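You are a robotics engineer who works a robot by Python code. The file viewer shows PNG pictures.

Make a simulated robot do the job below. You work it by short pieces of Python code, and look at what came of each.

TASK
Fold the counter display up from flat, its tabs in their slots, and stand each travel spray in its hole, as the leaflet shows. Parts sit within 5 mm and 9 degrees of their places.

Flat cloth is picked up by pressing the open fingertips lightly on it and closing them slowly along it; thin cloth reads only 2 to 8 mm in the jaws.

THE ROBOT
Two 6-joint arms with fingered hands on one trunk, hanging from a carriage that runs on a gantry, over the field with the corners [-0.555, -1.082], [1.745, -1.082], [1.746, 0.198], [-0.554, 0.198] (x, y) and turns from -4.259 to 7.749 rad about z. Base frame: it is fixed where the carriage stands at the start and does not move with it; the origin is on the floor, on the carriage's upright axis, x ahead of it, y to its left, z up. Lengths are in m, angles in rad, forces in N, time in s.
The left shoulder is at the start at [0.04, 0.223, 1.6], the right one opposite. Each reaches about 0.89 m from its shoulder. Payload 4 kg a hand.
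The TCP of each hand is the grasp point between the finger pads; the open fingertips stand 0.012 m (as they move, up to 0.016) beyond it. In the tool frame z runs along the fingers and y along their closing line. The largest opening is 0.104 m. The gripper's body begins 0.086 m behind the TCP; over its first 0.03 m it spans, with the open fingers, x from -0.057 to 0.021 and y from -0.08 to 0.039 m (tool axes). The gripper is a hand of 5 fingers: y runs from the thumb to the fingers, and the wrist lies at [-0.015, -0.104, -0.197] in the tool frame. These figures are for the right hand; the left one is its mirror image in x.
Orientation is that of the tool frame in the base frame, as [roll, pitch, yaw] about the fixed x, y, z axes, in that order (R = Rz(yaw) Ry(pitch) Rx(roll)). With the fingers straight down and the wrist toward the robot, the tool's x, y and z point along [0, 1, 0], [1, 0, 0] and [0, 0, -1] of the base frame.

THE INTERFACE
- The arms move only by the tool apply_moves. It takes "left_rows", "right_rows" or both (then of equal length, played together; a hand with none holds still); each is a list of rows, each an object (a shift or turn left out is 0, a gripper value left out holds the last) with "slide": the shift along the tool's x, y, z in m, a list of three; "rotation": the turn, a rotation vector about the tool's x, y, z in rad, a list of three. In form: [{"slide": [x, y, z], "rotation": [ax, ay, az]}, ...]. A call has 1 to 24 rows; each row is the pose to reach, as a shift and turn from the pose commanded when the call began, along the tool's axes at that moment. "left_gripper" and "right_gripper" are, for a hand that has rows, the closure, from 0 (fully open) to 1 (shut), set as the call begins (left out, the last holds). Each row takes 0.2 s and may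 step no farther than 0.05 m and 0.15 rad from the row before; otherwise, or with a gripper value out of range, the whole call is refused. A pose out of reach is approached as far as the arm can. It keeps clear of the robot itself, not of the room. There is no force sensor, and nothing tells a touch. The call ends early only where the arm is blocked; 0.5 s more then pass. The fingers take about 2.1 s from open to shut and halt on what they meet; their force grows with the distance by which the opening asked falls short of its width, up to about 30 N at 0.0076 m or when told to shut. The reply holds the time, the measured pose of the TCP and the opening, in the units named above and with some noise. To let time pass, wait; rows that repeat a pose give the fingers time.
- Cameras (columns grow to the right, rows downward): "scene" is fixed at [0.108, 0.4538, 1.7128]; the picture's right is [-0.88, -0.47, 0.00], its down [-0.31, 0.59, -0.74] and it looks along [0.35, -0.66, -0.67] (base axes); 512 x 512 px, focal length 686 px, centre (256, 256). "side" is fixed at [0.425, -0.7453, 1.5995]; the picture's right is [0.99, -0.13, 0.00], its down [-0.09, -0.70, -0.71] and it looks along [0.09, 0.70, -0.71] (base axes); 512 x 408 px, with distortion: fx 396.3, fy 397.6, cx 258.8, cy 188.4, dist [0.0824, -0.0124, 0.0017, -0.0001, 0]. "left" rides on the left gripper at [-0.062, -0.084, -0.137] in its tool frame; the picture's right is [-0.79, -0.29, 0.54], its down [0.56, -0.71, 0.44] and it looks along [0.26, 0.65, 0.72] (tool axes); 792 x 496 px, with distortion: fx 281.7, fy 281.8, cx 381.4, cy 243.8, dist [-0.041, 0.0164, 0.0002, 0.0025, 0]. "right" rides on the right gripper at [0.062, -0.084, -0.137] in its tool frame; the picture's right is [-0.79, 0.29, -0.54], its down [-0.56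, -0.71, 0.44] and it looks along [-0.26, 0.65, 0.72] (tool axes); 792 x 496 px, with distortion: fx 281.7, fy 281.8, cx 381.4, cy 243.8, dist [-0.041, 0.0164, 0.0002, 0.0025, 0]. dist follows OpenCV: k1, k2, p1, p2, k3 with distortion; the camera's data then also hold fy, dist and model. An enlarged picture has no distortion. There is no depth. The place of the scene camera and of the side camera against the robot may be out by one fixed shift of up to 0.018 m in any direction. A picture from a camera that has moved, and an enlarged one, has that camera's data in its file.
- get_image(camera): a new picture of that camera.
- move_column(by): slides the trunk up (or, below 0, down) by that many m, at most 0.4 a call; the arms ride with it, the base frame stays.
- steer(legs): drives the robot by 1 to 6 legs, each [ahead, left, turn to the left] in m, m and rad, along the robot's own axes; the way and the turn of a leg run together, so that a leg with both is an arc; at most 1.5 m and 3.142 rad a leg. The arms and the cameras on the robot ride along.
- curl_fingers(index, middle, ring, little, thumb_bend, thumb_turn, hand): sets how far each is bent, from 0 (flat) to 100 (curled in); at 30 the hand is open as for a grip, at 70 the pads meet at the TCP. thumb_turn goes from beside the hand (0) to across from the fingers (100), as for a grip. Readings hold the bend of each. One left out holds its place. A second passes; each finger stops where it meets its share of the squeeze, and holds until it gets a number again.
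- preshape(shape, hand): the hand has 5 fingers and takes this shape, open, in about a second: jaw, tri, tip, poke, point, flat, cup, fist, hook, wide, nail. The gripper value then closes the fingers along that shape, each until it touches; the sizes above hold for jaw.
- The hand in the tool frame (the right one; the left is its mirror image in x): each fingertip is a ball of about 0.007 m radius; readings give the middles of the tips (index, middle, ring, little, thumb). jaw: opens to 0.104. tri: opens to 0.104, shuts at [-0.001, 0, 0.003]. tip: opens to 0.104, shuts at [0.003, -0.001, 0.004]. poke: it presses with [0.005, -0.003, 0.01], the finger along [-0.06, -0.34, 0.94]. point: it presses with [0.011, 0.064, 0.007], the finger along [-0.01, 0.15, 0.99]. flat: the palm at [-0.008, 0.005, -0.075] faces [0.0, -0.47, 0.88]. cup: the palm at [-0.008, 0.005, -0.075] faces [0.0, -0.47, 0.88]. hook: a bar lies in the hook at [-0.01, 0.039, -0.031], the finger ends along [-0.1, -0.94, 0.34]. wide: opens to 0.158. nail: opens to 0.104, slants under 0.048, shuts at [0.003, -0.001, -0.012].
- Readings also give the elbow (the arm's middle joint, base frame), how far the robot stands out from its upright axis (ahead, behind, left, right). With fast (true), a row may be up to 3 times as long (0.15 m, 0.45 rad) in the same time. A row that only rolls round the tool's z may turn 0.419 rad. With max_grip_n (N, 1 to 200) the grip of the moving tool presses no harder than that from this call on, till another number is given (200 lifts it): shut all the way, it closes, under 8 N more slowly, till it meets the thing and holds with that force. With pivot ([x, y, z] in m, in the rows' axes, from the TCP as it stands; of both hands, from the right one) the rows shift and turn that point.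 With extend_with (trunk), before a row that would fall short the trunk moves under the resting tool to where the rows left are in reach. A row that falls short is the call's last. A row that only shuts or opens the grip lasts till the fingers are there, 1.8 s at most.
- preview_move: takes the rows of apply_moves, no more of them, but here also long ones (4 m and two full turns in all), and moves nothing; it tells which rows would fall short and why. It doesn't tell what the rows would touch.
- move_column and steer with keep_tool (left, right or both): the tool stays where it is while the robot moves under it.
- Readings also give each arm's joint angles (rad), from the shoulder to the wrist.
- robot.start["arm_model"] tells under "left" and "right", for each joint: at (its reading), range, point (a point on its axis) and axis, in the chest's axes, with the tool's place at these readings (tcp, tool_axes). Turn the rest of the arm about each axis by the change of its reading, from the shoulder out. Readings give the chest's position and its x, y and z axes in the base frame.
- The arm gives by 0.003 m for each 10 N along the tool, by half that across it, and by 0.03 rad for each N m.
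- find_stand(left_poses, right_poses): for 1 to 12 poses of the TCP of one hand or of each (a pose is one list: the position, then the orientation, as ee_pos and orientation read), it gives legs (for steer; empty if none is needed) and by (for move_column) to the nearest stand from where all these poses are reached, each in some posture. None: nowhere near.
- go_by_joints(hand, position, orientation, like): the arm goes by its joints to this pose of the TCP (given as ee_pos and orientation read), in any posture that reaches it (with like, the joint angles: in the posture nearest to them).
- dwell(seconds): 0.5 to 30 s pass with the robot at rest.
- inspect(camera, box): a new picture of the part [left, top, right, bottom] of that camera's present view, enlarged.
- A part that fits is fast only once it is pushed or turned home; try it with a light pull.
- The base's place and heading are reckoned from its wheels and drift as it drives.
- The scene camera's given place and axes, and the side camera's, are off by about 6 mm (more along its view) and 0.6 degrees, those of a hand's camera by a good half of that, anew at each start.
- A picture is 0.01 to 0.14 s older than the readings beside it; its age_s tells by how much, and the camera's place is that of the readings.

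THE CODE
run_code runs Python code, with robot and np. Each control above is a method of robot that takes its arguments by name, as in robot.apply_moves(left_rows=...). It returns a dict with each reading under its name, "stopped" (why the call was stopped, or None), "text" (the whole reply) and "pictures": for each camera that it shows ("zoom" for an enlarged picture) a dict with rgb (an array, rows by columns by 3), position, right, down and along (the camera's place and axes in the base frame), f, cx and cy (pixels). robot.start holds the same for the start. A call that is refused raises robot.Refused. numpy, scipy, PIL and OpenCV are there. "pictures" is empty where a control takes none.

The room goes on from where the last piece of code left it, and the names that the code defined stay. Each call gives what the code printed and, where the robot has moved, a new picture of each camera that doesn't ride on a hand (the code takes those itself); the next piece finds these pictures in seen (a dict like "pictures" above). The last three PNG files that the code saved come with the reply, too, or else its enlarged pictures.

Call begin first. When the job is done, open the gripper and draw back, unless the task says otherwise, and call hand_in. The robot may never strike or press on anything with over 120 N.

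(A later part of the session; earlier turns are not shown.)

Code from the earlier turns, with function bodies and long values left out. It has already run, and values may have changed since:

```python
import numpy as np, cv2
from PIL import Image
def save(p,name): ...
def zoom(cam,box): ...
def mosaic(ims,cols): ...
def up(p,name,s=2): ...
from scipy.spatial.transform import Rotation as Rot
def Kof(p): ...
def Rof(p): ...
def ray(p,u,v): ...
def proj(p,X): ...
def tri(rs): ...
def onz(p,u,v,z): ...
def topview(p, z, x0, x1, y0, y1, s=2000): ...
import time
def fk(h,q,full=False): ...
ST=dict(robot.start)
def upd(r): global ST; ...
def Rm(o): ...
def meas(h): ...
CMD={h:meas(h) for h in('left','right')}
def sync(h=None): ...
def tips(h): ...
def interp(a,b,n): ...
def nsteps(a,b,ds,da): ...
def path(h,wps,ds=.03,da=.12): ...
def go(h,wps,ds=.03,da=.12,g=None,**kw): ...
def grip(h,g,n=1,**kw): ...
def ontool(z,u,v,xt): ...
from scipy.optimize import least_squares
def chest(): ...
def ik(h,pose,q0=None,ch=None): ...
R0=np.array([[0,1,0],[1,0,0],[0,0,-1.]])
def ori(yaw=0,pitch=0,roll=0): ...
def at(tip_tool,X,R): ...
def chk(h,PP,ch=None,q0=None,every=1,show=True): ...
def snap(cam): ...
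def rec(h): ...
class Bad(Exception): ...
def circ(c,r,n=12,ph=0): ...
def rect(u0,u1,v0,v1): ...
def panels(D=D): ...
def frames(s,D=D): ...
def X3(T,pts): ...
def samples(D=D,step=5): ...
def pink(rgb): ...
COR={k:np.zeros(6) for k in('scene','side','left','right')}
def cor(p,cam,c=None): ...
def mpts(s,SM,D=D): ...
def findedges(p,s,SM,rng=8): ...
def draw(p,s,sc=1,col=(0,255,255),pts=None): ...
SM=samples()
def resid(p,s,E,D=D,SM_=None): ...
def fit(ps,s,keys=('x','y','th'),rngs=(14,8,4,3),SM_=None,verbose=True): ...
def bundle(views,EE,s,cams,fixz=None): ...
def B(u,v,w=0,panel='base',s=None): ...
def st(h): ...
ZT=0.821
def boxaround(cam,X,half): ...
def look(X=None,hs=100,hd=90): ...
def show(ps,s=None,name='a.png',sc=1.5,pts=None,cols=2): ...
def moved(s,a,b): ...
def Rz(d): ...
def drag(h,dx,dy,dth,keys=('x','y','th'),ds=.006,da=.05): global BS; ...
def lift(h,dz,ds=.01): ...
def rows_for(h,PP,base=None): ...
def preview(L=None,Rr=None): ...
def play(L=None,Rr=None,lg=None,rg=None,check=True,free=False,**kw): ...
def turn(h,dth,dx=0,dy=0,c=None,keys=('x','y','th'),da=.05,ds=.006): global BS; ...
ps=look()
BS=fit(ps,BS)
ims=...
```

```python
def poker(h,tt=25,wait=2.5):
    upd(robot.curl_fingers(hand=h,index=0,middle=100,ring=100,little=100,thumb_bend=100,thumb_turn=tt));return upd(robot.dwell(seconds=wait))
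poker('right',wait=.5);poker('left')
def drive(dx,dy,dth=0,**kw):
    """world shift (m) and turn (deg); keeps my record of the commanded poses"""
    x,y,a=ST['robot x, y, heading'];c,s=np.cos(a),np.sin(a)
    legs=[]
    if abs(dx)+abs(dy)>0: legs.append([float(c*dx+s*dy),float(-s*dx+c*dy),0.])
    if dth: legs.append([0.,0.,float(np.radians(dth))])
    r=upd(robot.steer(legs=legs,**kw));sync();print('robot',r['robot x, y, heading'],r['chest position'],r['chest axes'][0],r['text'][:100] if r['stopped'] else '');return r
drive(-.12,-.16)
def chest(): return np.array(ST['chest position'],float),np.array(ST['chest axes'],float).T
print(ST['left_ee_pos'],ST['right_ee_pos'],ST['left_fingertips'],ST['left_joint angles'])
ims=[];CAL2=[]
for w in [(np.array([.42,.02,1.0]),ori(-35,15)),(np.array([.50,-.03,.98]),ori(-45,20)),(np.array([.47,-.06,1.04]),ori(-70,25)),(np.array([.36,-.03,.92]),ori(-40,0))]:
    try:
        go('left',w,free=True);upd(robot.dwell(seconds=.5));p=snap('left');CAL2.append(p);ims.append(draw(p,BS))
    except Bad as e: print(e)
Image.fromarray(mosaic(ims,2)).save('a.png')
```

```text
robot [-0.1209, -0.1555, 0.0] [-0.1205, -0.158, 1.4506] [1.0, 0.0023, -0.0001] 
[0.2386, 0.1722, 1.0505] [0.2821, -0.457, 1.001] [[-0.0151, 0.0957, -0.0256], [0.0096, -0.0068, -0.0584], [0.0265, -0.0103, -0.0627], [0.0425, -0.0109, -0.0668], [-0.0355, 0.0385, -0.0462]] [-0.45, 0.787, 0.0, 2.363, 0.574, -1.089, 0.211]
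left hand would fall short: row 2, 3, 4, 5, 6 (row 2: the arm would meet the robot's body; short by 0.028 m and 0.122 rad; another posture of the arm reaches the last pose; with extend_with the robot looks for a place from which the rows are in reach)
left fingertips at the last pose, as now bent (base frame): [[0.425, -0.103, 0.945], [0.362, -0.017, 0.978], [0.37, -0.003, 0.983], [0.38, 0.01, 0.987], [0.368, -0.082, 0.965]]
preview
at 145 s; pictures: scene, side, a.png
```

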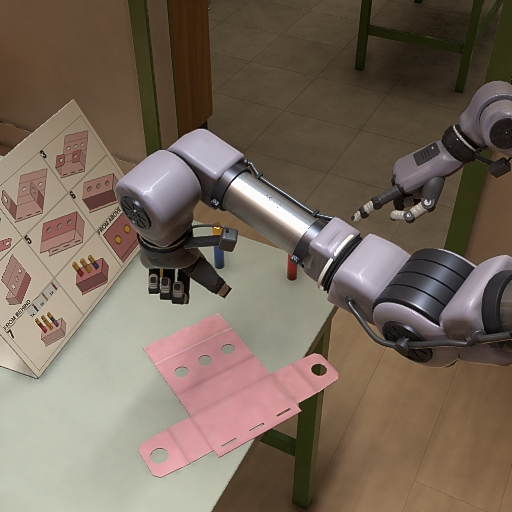

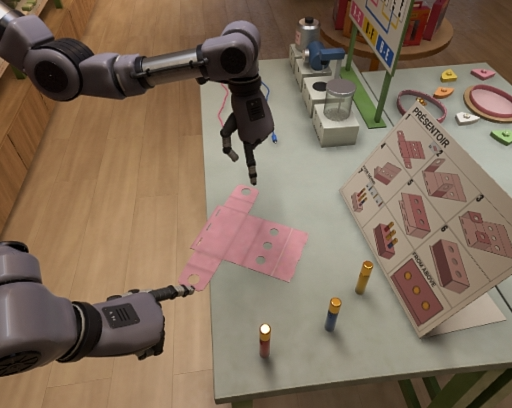

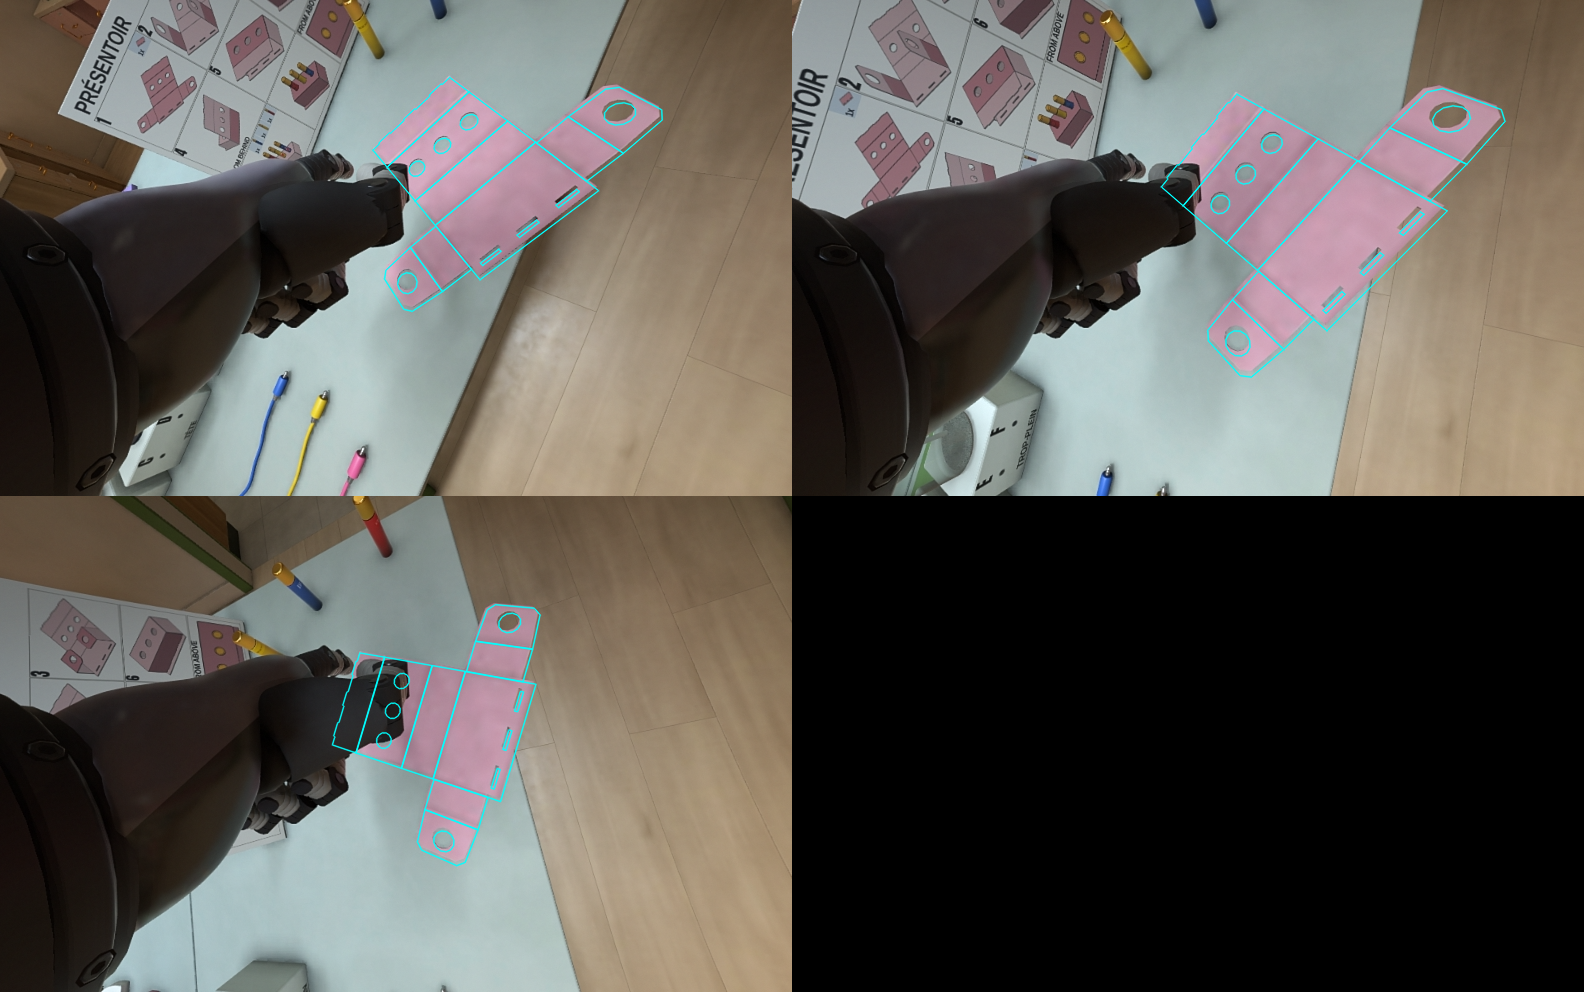

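```python
print(ST['left_joint angles'],ST['left_elbow'],ST['chest position'])
ss=[fit([p],BS,('x','y','th'),(8,4,3)) for p in CAL2];E2=[findedges(p,s,SM,3) for p,s in zip(CAL2,ss)]
def f(x): return np.concatenate([resid(cor(p,'left',x),BS,E)*.3 for p,E in zip(CAL2,E2)]+[x/np.array([.003]*3+[.006]*3)])
o=least_squares(f,np.zeros(6),loss='soft_l1',x_scale=.002);COR['left']=o.x;print(o.x,np.median(abs(o.fun))/.3)
I0={'right':np.array([.015,.0962,-.0248]),'left':np.array([-.015,.0962,-.0248])}
def fing(h,X,yaw,dip,roll=0):
    """stretched index tip at X, pointing along yaw, dip degrees below the horizontal, rolled about the finger"""
    R=Rot.from_euler('ZYX',[yaw,dip,roll],degrees=True).as_matrix()@Rot.from_euler('y',-41,degrees=True).as_matrix()@R0
    return at(I0[h],X,R)
for yaw in(-30,-45,-60):
  for dip in(20,41):
    w=fing('left',B(35,20,7),yaw,dip);q,e=ik('left',w);print(yaw,dip,q.round(2),round(e,4),preview(L=path('left',[w]))[:150].split('\n')[0])
for X in(B(50,130,-12),B(50,60,70)):
 for yaw in(10,30,50):
  for dip in(-10,10):
    w=fing('right',X,yaw,dip);q,e=ik('right',w);print(yaw,dip,q.round(2),round(e,4),preview(Rr=path('right',[w]))[:150].split('\n')[0])
```

```text
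[0.754, -0.325, 0.0, 1.026, -0.056, -1.691, -1.016] [0.1632, -0.0476, 1.2323] [-0.1208, -0.1582, 1.4506]
{'x': 0.4481, 'y': -0.1367, 'z': 0.8223, 'th': 150.6775} n [265] med 0.29
{'x': 0.4484, 'y': -0.1373, 'z': 0.8223, 'th': 150.6529} n [259] med 0.28
{'x': 0.4466, 'y': -0.1368, 'z': 0.8223, 'th': 150.6608} n [222] med 0.17
[ 0.0012  0.0045 -0.0026  0.0012 -0.003   0.0013] 0.31886832133249343
-30 20 [-0.   -0.16  0.    1.19  0.88 -0.45 -1.27] 0.0 left hand would fall short: row 2, 3, 4, 5, 6, 7, 8, 9, 10 (row 2: the arm would meet the robot's body; short by 0.032 m and 0.122 rad; another postur
-30 41 [ 0.02 -0.29  0.    1.32  0.08 -0.79 -0.64] 0.0 left hand would fall short: row 1, 2, 3, 4, 5, 6, 7, 8, 9, 10 (row 1: the arm would meet the robot's body; short by 0.003 m and 0.017 rad; another pos
-45 20 [ 0.14 -0.05  0.    1.05  1.09 -0.69 -1.51] 0.0 left hand would fall short: row 2, 3, 4, 5, 6, 7, 8, 9, 10 (row 2: the arm would meet the robot's body; short by 0.008 m and 0.035 rad; another postur
-45 41 [ 0.12 -0.19  0.    1.25  0.32 -0.94 -0.94] 0.0 left hand would fall short: row 2, 3, 4, 5, 6, 7, 8, 9 (row 2: the arm would meet the robot's body; short by 0.022 m and 0.052 rad; another posture of
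-60 20 [ 0.4   0.02  0.    0.67  1.24 -0.91 -1.81] 0.0 every row is in reach
-60 41 [ 0.27 -0.12  0.    1.09  0.5  -1.06 -1.22] 0.0 every row is in reach
10 -10 [ 0.15 -0.01  0.    0.31  2.86 -0.96 -3.  ] 0.0401 right hand would fall short: row 11, 12 (row 11: joint 4, 6 at its end (1 is at the shoulder); short by 0.01 m and 0.035 rad; the last pose is in reac
10 10 [-0.14 -0.05  0.    0.93  2.76 -0.4  -2.9 ] 0.0 every row is in reach
30 -10 [ 0.22  0.06  0.    0.31  2.5  -0.98 -2.79] 0.0395 right hand would fall short: row 11, 12 (row 11: the arm is stretched; short by 0.013 m and 0.035 rad; the last pose is in reach with the trunk moved 
30 10 [-0.07  0.03  0.    1.03  1.91 -0.52 -2.14] 0.0 every row is in reach
50 -10 [ 0.3   0.11  0.    0.36  2.1  -1.04 -2.53] 0.0538 right hand would fall short: row 11, 12 (row 11: the arm is stretched; short by 0.031 m and 0.087 rad; the last pose is in reach with the trunk moved 
50 10 [ 0.18  0.11  0.    0.71  1.75 -0.88 -2.14] 0.0 every row is in reach
10 -10 [ 0.02 -0.11  0.    0.72  2.82 -0.77 -3.  ] 0.0161 right hand would fall short: row 8, 9, 10, 11, 12 (row 8: the arm would meet the robot's body; short by 0.011 m and 0.035 rad; the last pose is in rea
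10 10 [-0.26 -0.38  0.    1.44  1.07 -0.11 -1.51] 0.0 right hand would fall short: row 6, 7, 8, 9, 10, 11 (row 6: the arm would meet the robot's body; short by 0.013 m and 0.035 rad; the last pose is in r
30 -10 [ 0.14 -0.02  0.    0.63  2.45 -0.88 -2.7 ] 0.0 every row is in reach
30 10 [-0.17 -0.2   0.    1.44  1.1  -0.47 -1.47] 0.0 every row is in reach
50 -10 [ 0.38  0.04  0.    0.36  2.1  -1.09 -2.49] 0.0096 right hand would fall short: row 12 (row 12: the arm is stretched; short by 0.012 m and 0.035 rad; the last pose is in reach with the trunk moved by -
50 10 [ 0.02 -0.04  0.    1.28  1.26 -0.82 -1.59] 0.0 every row is in reach
at 145 s; pictures: scene, side
```

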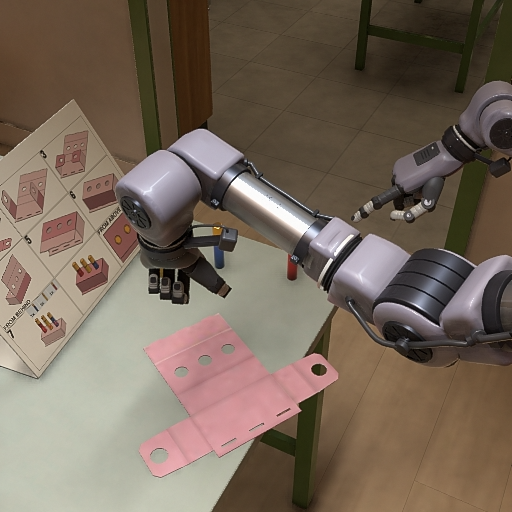

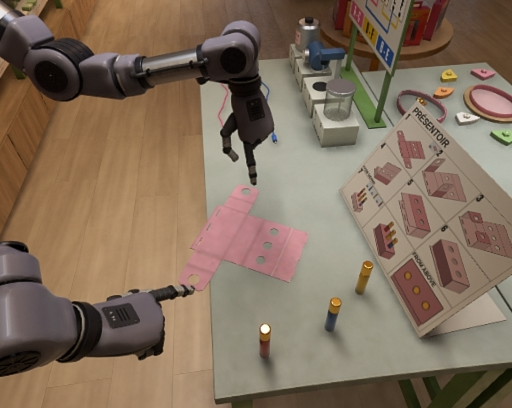

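```python
go('left',[(np.array([.45,.02,1.04]),ori(-60,20)),(np.array([.33,.06,1.0]),ori(-35,5))],free=True)
CAL3=[]
for w in [(np.array([.40,-.30,1.0]),ori(35,15)),(np.array([.47,-.25,1.0]),ori(55,20)),(np.array([.33,-.33,.97]),ori(40,0))]:
    go('right',w,free=True);upd(robot.dwell(seconds=.5));p=cor(snap('right'),'right');CAL3.append(p);fit([p],BS,('x','y','th'),(8,4,3))
def margins(Q):
    Q=np.atleast_2d(Q);return min(((Q[:,1]+.30)/.15).min(),((Q[:,3]-.35)/.4).min(),((2.4-Q[:,3])/.3).min(),((np.abs(Q[:,5])-.15)/.25).min(),((1.9-np.abs(Q[:,5]))/.3).min(),((2.75-np.abs(Q[:,4]))/.4).min(),((2.9-np.abs(Q[:,6]))/.4).min(),((Q[:,0]+.9)/.3).min())
QN=np.array([0,0,0,1.3,.8,-.9,-1.1])
def stand_score(LP,RP,x,y,z,hd):
    ch=(np.array([x,y,z]),Rz(hd));m=9
    for h,PP in(('left',LP),('right',RP)):
        q=QN
        for w in PP:
            q,e=ik(h,w,q,ch);m=min(m,margins(q) if e<.002 else -1-e*50)
    return m
def best_stand(LP,RP,x0,fixed={}):
    from scipy.optimize import minimize
    sc=np.array([.05,.05,.05,10.]);x0=np.array(x0,float)
    def f(d):
        x=x0+d*sc
        for i,v in fixed.items(): x[i]=v
        return -min(stand_score(LP,RP,*x),1.0)+.01*np.sum(d**2)
    o=minimize(f,np.zeros(4),method='Nelder-Mead',options=dict(initial_simplex=np.vstack([np.zeros(4),np.eye(4)*[1,1,-1,1]]),maxfev=70,xatol=.1,fatol=.02))
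    x=x0+o.x*sc
    for i,v in fixed.items(): x[i]=v
    print('stand',x,'score',stand_score(LP,RP,*x));return x
LP=[fing('left',B(35,20,7),-35,41),fing('left',B(45,65,7),-30,25)]
RP=[fing('right',B(50,130,-12),45,0),fing('right',B(50,50,70),50,10),fing('right',B(50,30,40),55,25)]
t=time.time();best_stand(LP,RP,[-.12,-.16,1.42,0]);print(time.time()-t)
```

```text
right hand would fall short: row 6, 7 (row 6: the arm would meet the robot's body; short by 0.012 m and 0.017 rad; another posture of the arm reaches the last pose; with extend_with the robot looks for a place from which the rows are in reach)
right fingertips at the last pose, as now bent (base frame): [[0.472, -0.231, 0.999], [0.412, -0.304, 1.058], [0.42, -0.318, 1.064], [0.429, -0.331, 1.068], [0.419, -0.243, 1.034]]
Traceback (most recent call last):
  File "code29", line 5, in <module>
    go('right',w,free=True);upd(robot.dwell(seconds=.5));p=cor(snap('right'),'right');CAL3.append(p);fit([p],BS,('x','y','th'),(8,4,3))
    ~~^^^^^^^^^^^^^^^^^^^^^
  File "code8", line 45, in go
    return play(L=PP,lg=g,**kw) if h=='left' else play(Rr=PP,rg=g,**kw)
                                                  ~~~~^^^^^^^^^^^^^^^^^
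  File "code22", line 6, in play
    if not t.startswith('every row is in reach'): print(t[:600]);raise Bad('preview')
                                                                 ^^^^^^^^^^^^^^^^^^^^
Bad: preview
at 147 s; pictures: scene, side
```

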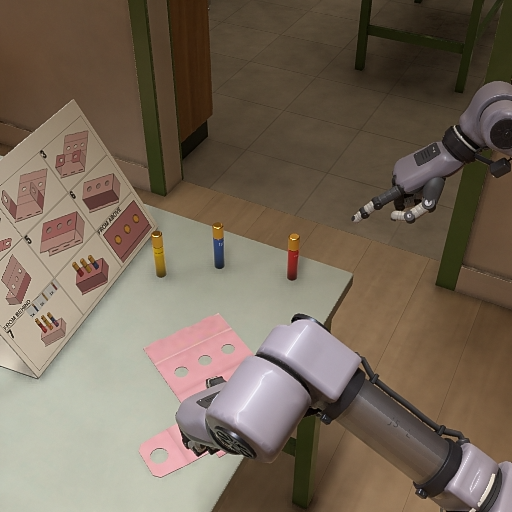

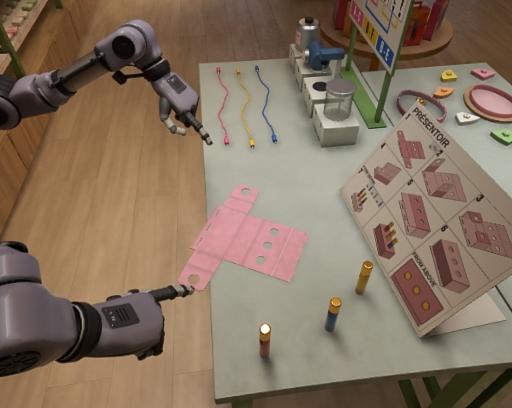

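```python
print(ik('right',(np.array([.40,-.30,1.0]),ori(35,15))))
CAL3=[]
for w in [(np.array([.40,-.34,1.0]),ori(45,10)),(np.array([.46,-.30,1.02]),ori(60,15)),(np.array([.31,-.35,.97]),ori(45,0))]:
    try:
        go('right',w,free=True);upd(robot.dwell(seconds=.5));p=cor(snap('right'),'right');CAL3.append(p);fit([p],BS,('x','y','th'),(8,4,3))
    except Bad as e: print(e)
def margins(Q):
    Q=np.atleast_2d(Q);return min(((Q[:,1]+.27)/.15).min(),((Q[:,3]-.35)/.4).min(),((2.4-Q[:,3])/.3).min(),((np.abs(Q[:,5])-.15)/.25).min(),((1.9-np.abs(Q[:,5]))/.3).min(),((2.75-np.abs(Q[:,4]))/.4).min(),((2.9-np.abs(Q[:,6]))/.4).min(),((Q[:,0]+.9)/.3).min())
QN=np.array([0,0,0,1.3,.8,-.9,-1.1])
def stand_score(LP,RP,x,y,z,hd,show=False):
    ch=(np.array([x,y,z]),Rz(hd));m=9
    for h,PP in(('left',LP),('right',RP)):
        q=QN
        for w in PP:
            q,e=ik(h,w,q,ch);m=min(m,margins(q) if e<.002 else -1-e*50)
            if show: print('  ',h,q.round(2),round(e,4))
    return m
def best_stand(LP,RP,x0,fixed={}):
    from scipy.optimize import minimize
    sc=np.array([.05,.05,.05,10.]);x0=np.array(x0,float)
    def f(d):
        x=x0+d*sc
        for i,v in fixed.items(): x[i]=v
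        return -min(stand_score(LP,RP,*x),1.0)+.01*np.sum(d**2)
    o=minimize(f,np.zeros(4),method='Nelder-Mead',options=dict(initial_simplex=np.vstack([np.zeros(4),np.eye(4)*[1,1,-1,1]]),maxfev=70,xatol=.1,fatol=.02))
    x=x0+o.x*sc
    for i,v in fixed.items(): x[i]=v
    print('stand',x,'score',stand_score(LP,RP,*x,show=True));return x
LP=[fing('left',B(35,20,7),-35,41),fing('left',B(45,65,7),-30,25)]
RP=[fing('right',B(50,130,-12),45,0),fing('right',B(50,50,70),50,10),fing('right',B(50,30,40),55,25)]
t=time.time();best_stand(LP,RP,[-.12,-.16,1.42,0]);print(time.time()-t)
```

```text
(array([ 0.3539, -0.272 ,  0.    ,  1.5709, -0.0558, -1.6042, -0.5662]), np.float64(1.9622793264443915e-10))
{'x': 0.4474, 'y': -0.1325, 'z': 0.8223, 'th': 150.522} n [197] med 0.44
{'x': 0.4466, 'y': -0.1326, 'z': 0.8223, 'th': 150.3639} n [214] med 0.45
{'x': 0.4441, 'y': -0.1344, 'z': 0.8223, 'th': 150.4691} n [96] med 0.73
   left [ 0.03 -0.22  0.    1.39  0.27 -0.95 -0.89] 0.0
   left [-0.14 -0.23  0.    1.4   0.64 -0.63 -1.17] 0.0
   right [ 0.15  0.08  0.    0.47  2.28 -0.96 -2.61] 0.0
   right [-0.13 -0.13  0.    1.44  1.13 -0.7  -1.51] 0.0
   right [-0.04 -0.22  0.    1.42  0.64 -0.85 -1.21] 0.0
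stand [-0.0924 -0.2232  1.4423  7.1505] score 0.27235501713695454
14.457020044326782
at 153 s; pictures: scene, side
```

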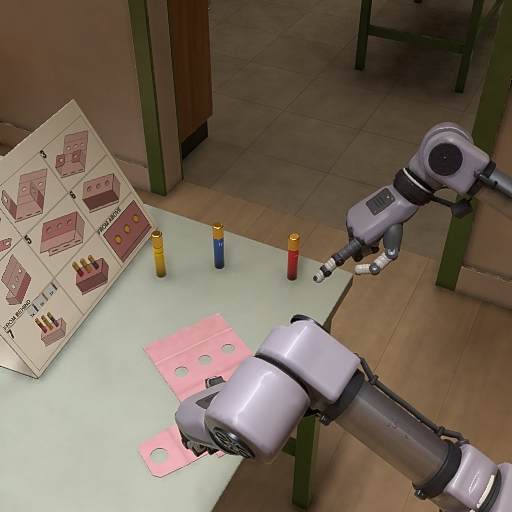

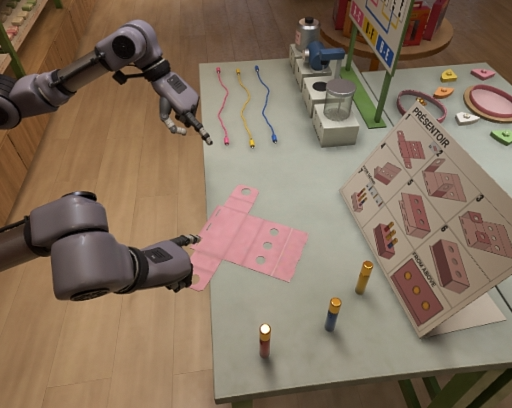

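```python
XE=0.378;YE=-0.487
def seg(a,b,r0,r1,n=None):
    a=np.array(a,float);b=np.array(b,float);n=n or max(2,int(np.linalg.norm(b-a)/.005)+1)
    t=np.linspace(0,1,n)[:,None];return np.c_[a+(b-a)*t,r0+(r1-r0)*t]
def handmodel(kind='poker'):
    M={}
    M['palm']=np.vstack([seg([x,.022-.1*abs(x+.01),-.088-.1*abs(x+.01)],[-.015+(x+.015)*.7,-.05,-.132],.016,.022) for x in(.008,-.01,-.028,-.044)])
    M['wrist']=np.vstack([seg([-.015,-.068,-.15],[-.015,-.085,-.172],.038,.04),seg([-.015,-.104,-.197],[-.015,-.105,-.198],.065,.065)])
    M['cam']=seg([.03,-.078,-.152],[.068,-.092,-.148],.01,.022)
    M['curled']=np.vstack([seg([-.01,.034,-.082],[-.01,.022,-.029],.01,.009),seg([-.01,.022,-.029],[-.01,-.005,-.039],.009,.009),seg([-.031,.029,-.085],[-.028,.018,-.035],.01,.009),seg([-.028,.018,-.035],[-.027,-.008,-.045],.009,.009),seg([-.05,.02,-.09],[-.045,.012,-.046],.01,.009),seg([-.045,.012,-.046],[-.044,-.01,-.05],.009,.009)])
    if kind=='poker':
        M['tip']=seg([.015,.0962,-.0248],[.015,.0925,-.028],.007,.007,2)
        M['index']=np.vstack([seg([.015,.085,-.035],[.014,.067,-.0525],.008,.009),seg([.014,.067,-.0525],[.013,.03,-.082],.009,.01)])
        M['thumb']=np.vstack([seg([.01,-.031,-.091],[.038,-.010,-.052],.015,.012),seg([.038,-.010,-.052],[.045,.017,-.036],.011,.01),seg([.045,.017,-.036],[.036,.039,-.046],.01,.008)])
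    return M
HM=handmodel()
def handpts(h,pose,M=None):
    out={}
    for k,A in (HM if M is None else M).items():
        A=A.copy()
        if h=='left': A[:,0]*=-1
        out[k]=np.c_[A[:,:3]@pose[1].T+pose[0],A[:,3]]
    return out
def dtable(A):
    d=np.maximum(np.c_[XE-A[:,0],YE-A[:,1],A[:,2]-ZT,(ZT-.035)-A[:,2]],0);return (np.linalg.norm(d,axis=1)-A[:,3]).min()
def dpanel(A,T,poly):
    R=T[:3,:3]*1000;L=(A[:,:3]-T[:3,3])@R*1000;pl=np.array(poly);lo=np.r_[pl.min(0),-1.5];hi=np.r_[pl.max(0),0]
    d=np.maximum(np.maximum(lo-L,L-hi),0);return (np.linalg.norm(d,axis=1)/1000-A[:,3]).min()
def clear(h,PP,states,other=None,thr=.008,M=None,Mo=None):
    worst={};Pn=panels()
    if isinstance(states,dict): states=[states]*len(PP)
    for i,(pose,s) in enumerate(zip(PP,states)):
        H=handpts(h,pose,M);F=frames(s)
        O=None if other is None else np.vstack(list(handpts('left' if h=='right' else 'right',other[i] if isinstance(other,list) else other,Mo).values()))
        for k,A in H.items():
            ds={'table':dtable(A)};ds.update({n:dpanel(A,F[n],Pn[n][0]) for n in Pn})
            if O is not None: ds['otherhand']=(np.linalg.norm(A[:,None,:3]-O[None,:,:3],axis=2)-A[:,3:4]-O[None,:,3]).min()
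            for n,Xs in SPR.items():
                ds[n]=(np.hypot(np.linalg.norm(A[:,:2]-Xs[:2],axis=1),np.maximum(A[:,2]-(ZT+.092),0))-A[:,3]-.01).min()
            for n,d in ds.items():
                if d<thr and d<worst.get((k,n),(9,))[0]: worst[(k,n)]=(d,i)
    print(h,'clear:',{f'{k}/{n}':(round(float(d)*1000,1),i) for (k,n),(d,i) in worst.items()})
SPR={'red':np.array([.466,-.432]),'blue':np.array([.612,-.388]),'yellow':np.array([.700,-.312])}
hold=fing('left',B(35,18,7),-50,45)
clear('left',[hold],BS)
angs=np.arange(0,116,5);states=[dict(BS,wL=a) for a in angs]
def foldpose(a,s=None):
    s=dict(BS if s is None else s,wL=a);return fing('right',B(58,75+32,-8.5,'wL',s),42,8+17*np.clip((a-20)/70,0,1))
PP=[foldpose(a) for a in angs];clear('right',PP,states,hold)
pre=[(PP[0][0]+[-.07,-.06,-.02],PP[0][1]),(PP[0][0]+[0,0,-.02],PP[0][1])]
hi=(pre[0][0]+[-.03,-.01,.12],pre[0][1])
ap=path('right',[hi]+pre+[PP[0]]);clear('right',ap,BS,hold);chk('right',ap+PP);print(preview(Rr=ap+PP)[:300])
apL=path('left',[(hold[0]+[0,0,.05],hold[1]),hold]);chk('left',apL);print(preview(L=apL)[:300])
```

```text
left clear: {'tip/table': (1.3, 0), 'tip/base': (0.0, 0)}
right clear: {'tip/wL': (-0.7, 0), 'tip/fL': (1.7, 0), 'index/wL': (-2.2, 0), 'index/fL': (-9.1, 0)}
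right clear: {'tip/wL': (-0.7, 15), 'tip/fL': (1.7, 15), 'index/wL': (-2.2, 15), 'index/fL': (-9.1, 15)}
right maxerr 0.0022 maxstep 0.45 qend [-0.09 -0.18  0.    1.43  0.68 -0.75 -1.17] min|q6| 0.66 q2min -0.18
every row is in reach
right fingertips at the last pose, as now bent (base frame): [[0.361, -0.164, 0.855], [0.298, -0.255, 0.858], [0.305, -0.27, 0.863], [0.314, -0.283, 0.866], [0.302, -0.189, 0.859]]
left maxerr 0.0000 maxstep 0.12 qend [ 0.19 -0.19  0.    1.21  0.29 -1.04 -0.98] min|q6| 1.04 q2min -0.22
left hand would fall short: row 6, 7 (row 6: the arm would meet the robot's body; short by 0.024 m and 0.035 rad; another posture of the arm reaches the last pose; with extend_with the robot looks for a place from which the rows are in reach)
left fingertips at the last pose, as now bent (base frame
at 153 s; pictures: scene, side
```

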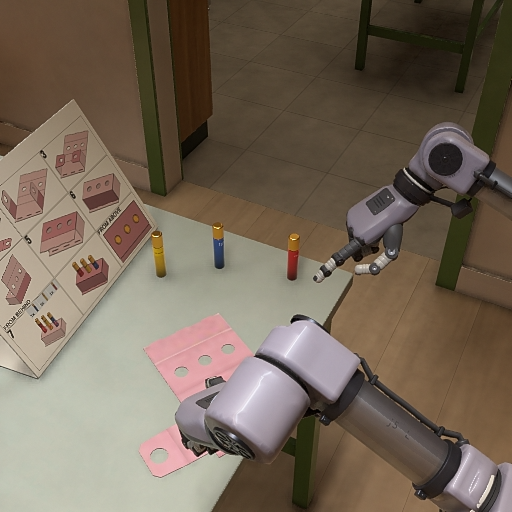

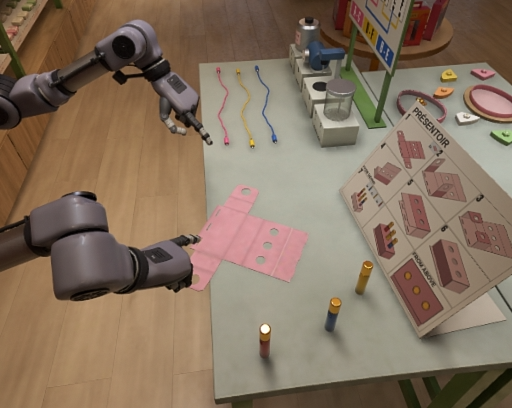

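```python
def margins(Q):
    Q=np.atleast_2d(Q);return min(((Q[:,1]+.17+.22*np.maximum(0,Q[:,0]-.15))/.15).min(),((Q[:,3]-.35)/.4).min(),((2.4-Q[:,3])/.3).min(),((np.abs(Q[:,5])-.15)/.25).min(),((1.9-np.abs(Q[:,5]))/.3).min(),((2.75-np.abs(Q[:,4]))/.4).min(),((2.9-np.abs(Q[:,6]))/.4).min(),((Q[:,0]+.9)/.3).min())
hold=fing('left',B(35,18,7),-64,45)
clear('left',[hold],BS)
def up_(P_,dz): return (P_[0]+[0,0,dz],P_[1])
go('left',[up_(hold,.08),up_(hold,.04)],free=True);st('left')
for dz in(.025,.015,.009): go('left',up_(hold,dz),ds=.008,free=True);st('left')
for dz in(.003,0,-.002,-.004): go('left',up_(hold,dz),ds=.003);st('left')
pL=cor(snap('left'),'left');show([pL],BS,cols=1)
```

```text
left clear: {'curled/base': (7.4, 0), 'tip/table': (1.3, 0), 'tip/base': (0.0, 0)}
cmd [ 0.377  -0.037   0.8512] d [-0.7 -0.3 -0. ] rot [ 1. -0. -2.] tipz [869.9 909.9 914.5 918.7 894.5] loc [[-15.1, 95.7, -25.6], [9.6, -6.8, -58.4], [-35.5, 38.5, -46.2]]
cmd [ 0.377  -0.0375  0.8363] d [-0.5 -1.   0. ] rot [ 1. -0. -1.] tipz [855.1 895.  899.6 903.7 879.6] loc [[-15.1, 95.7, -25.6], [9.6, -6.8, -58.4], [-35.5, 38.5, -46.2]]
cmd [ 0.3781 -0.0367  0.8265] d [1.3 0.3 0.5] rot [ 1. -0. -1.] tipz [845.8 885.7 890.3 894.4 870.3] loc [[-15.1, 95.7, -25.6], [9.6, -6.8, -58.4], [-35.5, 38.5, -46.2]]
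cmd [ 0.3776 -0.0369  0.82  ] d [ 0.6  0.1 -0.4] rot [ 1. -0. -1.] tipz [838.4 878.3 882.9 887.  862.9] loc [[-15.1, 95.7, -25.6], [9.6, -6.8, -58.4], [-35.5, 38.5, -46.2]]
cmd [ 0.3773 -0.0369  0.8143] d [ 0.6 -0.3 -1.3] rot [ 1.  0. -4.] tipz [831.8 871.7 876.3 880.4 856.4] loc [[-15.1, 95.7, -25.6], [9.6, -6.8, -58.4], [-35.5, 38.5, -46.2]]
cmd [ 0.3773 -0.0369  0.8113] d [-1.3  1.2 -0.6] rot [ 1.  0. -4.] tipz [829.5 869.4 874.  878.1 854.1] loc [[-15.1, 95.7, -25.6], [9.6, -6.8, -58.4], [-35.5, 38.5, -46.2]]
cmd [ 0.3773 -0.0369  0.8093] d [ 0.2 -0.   0.4] rot [-2.  0. -2.] tipz [828.8 868.4 872.9 877.  853.2] loc [[-15.5, 96.8, -25.8], [9.6, -6.8, -58.4], [-35.5, 38.5, -46.2]]
cmd [ 0.3773 -0.0369  0.8073] d [-0.6  0.9 -0.4] rot [-1. -1. -4.] tipz [827.9 865.6 870.2 874.3 850.4] loc [[-14.4, 97.0, -27.7], [9.6, -6.8, -58.4], [-35.5, 38.5, -46.2]]
at 160 s; pictures: scene, side, a.png
```

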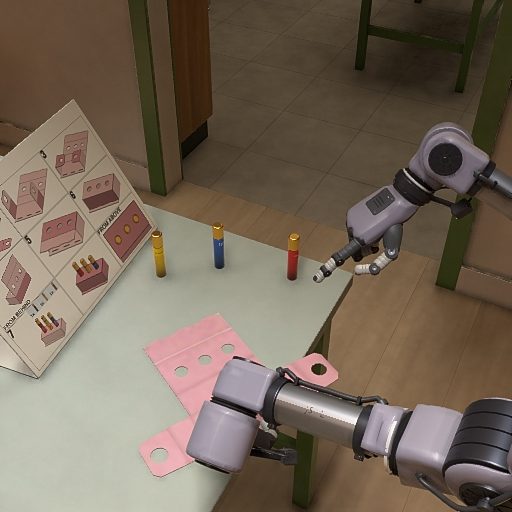

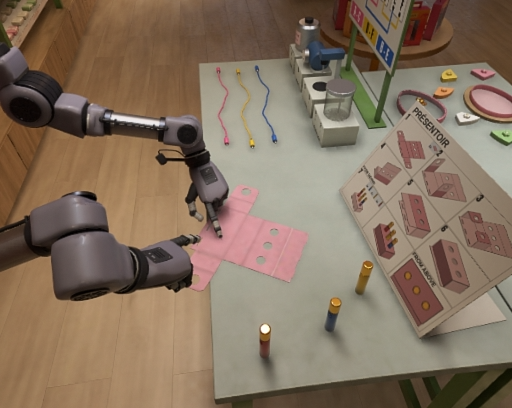

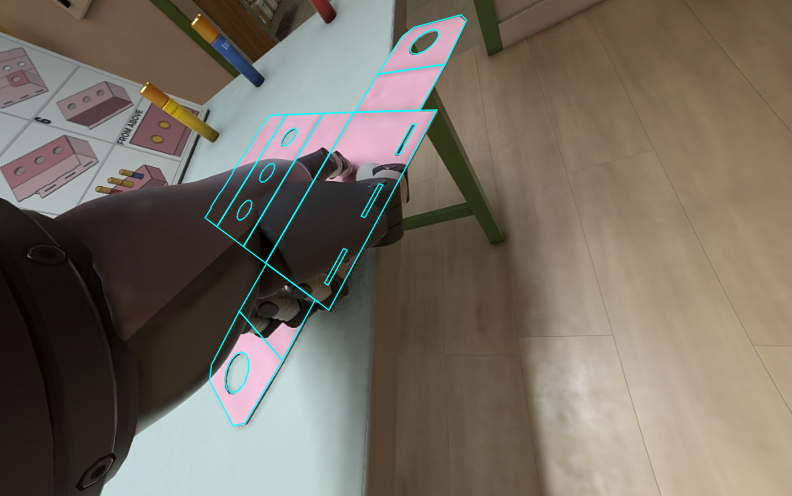

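```python
go('left',up_(hold,-.005),ds=.003);st('left')
go('right',[hi],free=True);go('right',[pre[0]],ds=.02,free=True);go('right',[pre[1]],ds=.015,free=True);st('right')
pR0=cor(snap('right'),'right')
go('right',[up_(PP[0],-.008),PP[0]]+PP[1:10],ds=.005);st('right');st('left')
S_=dict(BS,wL=45);pL=cor(snap('left'),'left');pR=cor(snap('right'),'right');ps=look(B(35,70),60,60)
show([pL,pR]+ps,S_)
```

```text
cmd [ 0.3773 -0.0369  0.8063] d [1.2 0.2 1.5] rot [-13.  -5.  -4.] tipz [826.2 866.5 870.9 875.1 851.8] loc [[-15.4, 96.1, -23.8], [9.6, -6.8, -58.4], [-35.5, 38.5, -46.2]]
right hand would fall short: row 7 (row 7: the arm is stretched; short by 0.007 m and 0.0 rad; the last pose is in reach with the trunk moved by -0.1 m; with extend_with the robot looks for a place from which the rows are in reach)
right fingertips at the last pose, as now bent (base frame): [[0.343, -0.196, 0.792], [0.282, -0.285, 0.764], [0.289, -0.301, 0.768], [0.297, -0.315, 0.77], [0.285, -0.221, 0.779]]
Traceback (most recent call last):
  File "code33", line 3, in <module>
    go('right',[hi],free=True);go('right',[pre[0]],ds=.02,free=True);go('right',[pre[1]],ds=.015,free=True);st('right')
                                                                     ~~^^^^^^^^^^^^^^^^^^^^^^^^^^^^^^^^^^^^
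  File "code8", line 45, in go
    return play(L=PP,lg=g,**kw) if h=='left' else play(Rr=PP,rg=g,**kw)
                                                  ~~~~^^^^^^^^^^^^^^^^^
  File "code22", line 6, in play
    if not t.startswith('every row is in reach'): print(t[:600]);raise Bad('preview')
                                                                 ^^^^^^^^^^^^^^^^^^^^
Bad: preview
at 164 s; pictures: scene, side
```

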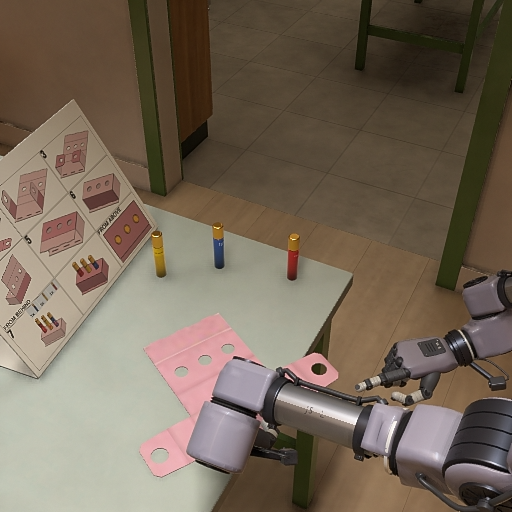

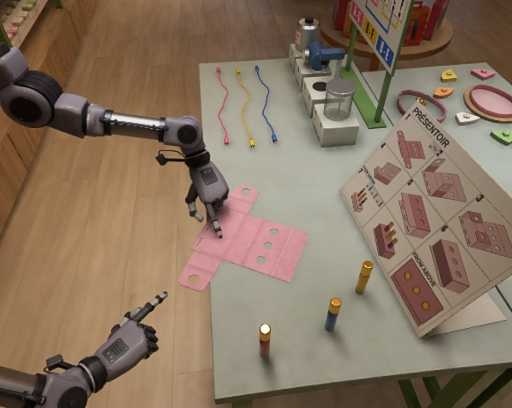

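```python
def foldpose(a,s=None):
    s=dict(BS if s is None else s,wL=a);return fing('right',B(59,75+33,-8.5,'wL',s),38,12+13*np.clip((a-20)/70,0,1))
PP=[foldpose(a) for a in angs]
e0=(PP[0][0]+[-.06,-.05,-.016],PP[0][1]);e1=up_(PP[0],-.016)
ap=path('right',[e0,e1]);clear('right',ap,BS,hold);chk('right',ap+PP)
go('right',[e0],free=True);go('right',[e1],ds=.015,free=True);st('right')
go('right',[up_(PP[0],-.008),PP[0]]+PP[1:10],ds=.005);st('right');st('left')
S_=dict(BS,wL=45);pL=cor(snap('left'),'left');pR=cor(snap('right'),'right');ps=look(B(35,70),60,60)
show([pL,pR]+ps,S_)
```

```text
right clear: {'index/fL': (2.9, 3)}
right maxerr 0.0000 maxstep 0.27 qend [-0.13 -0.22  0.    1.45  0.61 -0.7  -1.12] min|q6| 0.59 q2min -0.22
cmd [ 0.2941 -0.2537  0.7293] d [ 0.2  0.6 -0.2] rot [1. 2. 4.] tipz [796.  775.5 779.6 782.  787.8] loc [[15.1, 96.0, -23.3], [-9.7, -7.0, -56.9], [36.1, 39.5, -45.1]]
cmd [ 0.2916 -0.2541  0.7774] d [0.8 1.7 0.1] rot [-4. -3. -2.] tipz [845.1 826.5 831.1 833.8 834.7] loc [[16.7, 99.2, -29.3], [-9.7, -7.0, -56.9], [36.1, 39.5, -45.1]]
cmd [ 0.3773 -0.0369  0.8063] d [ 0.2 -0.8  0.7] rot [-11.  -1.   6.] tipz [825.8 865.7 870.1 874.2 851. ] loc [[-15.8, 96.2, -24.5], [9.6, -6.8, -58.4], [-35.5, 38.5, -46.2]]
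at 171 s; pictures: scene, side, a.png
```

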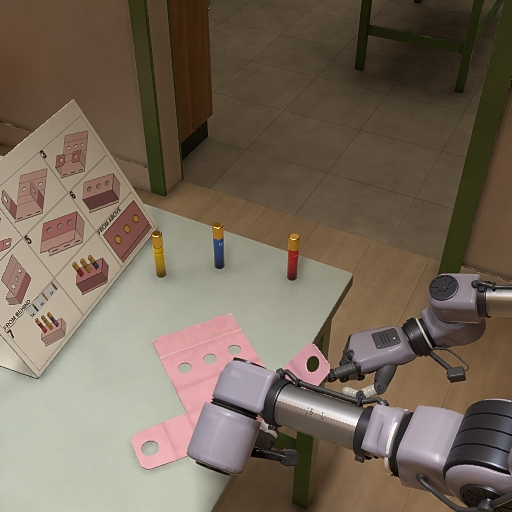

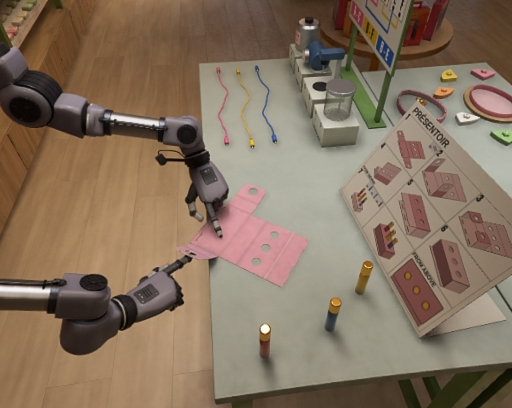

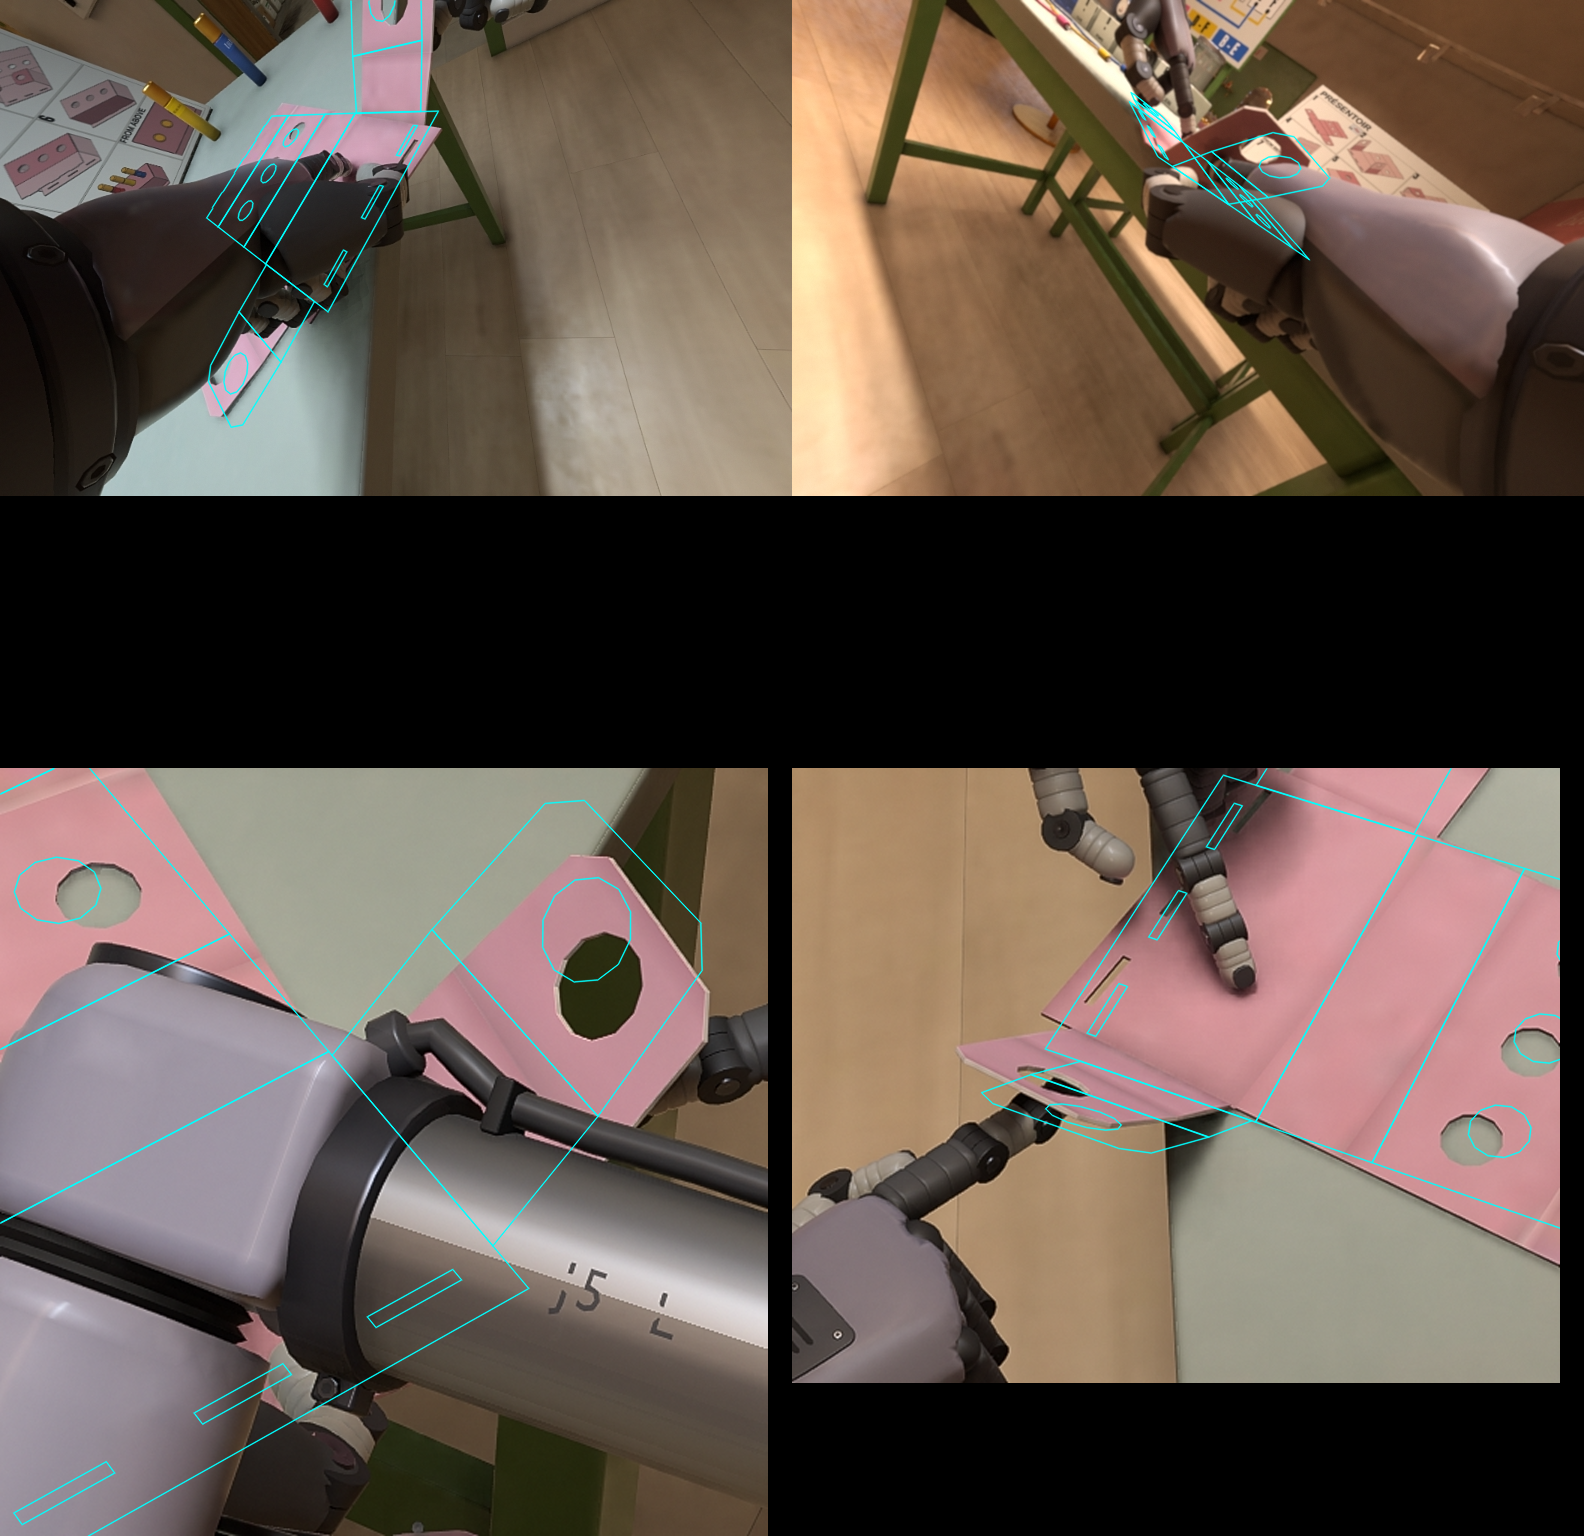

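```python
ps=look(B(0,20),100,85)
c=B(35,18);d=-6;o_=c+Rz(d)@(B(0,0)-c);S_=dict(BS,wL=45,x=o_[0],y=o_[1],th=BS['th']+d)
S_=fit(ps+[pL],S_,('x','y','th','wL'),(14,8,4,3))
S_=fit(ps+[pL],S_,('x','y','z','th','wL','fL','rol','pit'),(4,3))
show(ps+[pL],S_)
```

```text
{'x': 0.4463, 'y': -0.1303, 'z': 0.8223, 'th': 143.1414, 'wL': 45.6122} n [208, 257, 142] med 0.58
{'x': 0.4462, 'y': -0.1303, 'z': 0.8226, 'th': 143.1684, 'wL': 46.2404, 'fL': -0.2401, 'rol': -0.2687, 'pit': 0.0073} n [208, 258, 142] med 0.58
at 171 s; pictures: a.png
```

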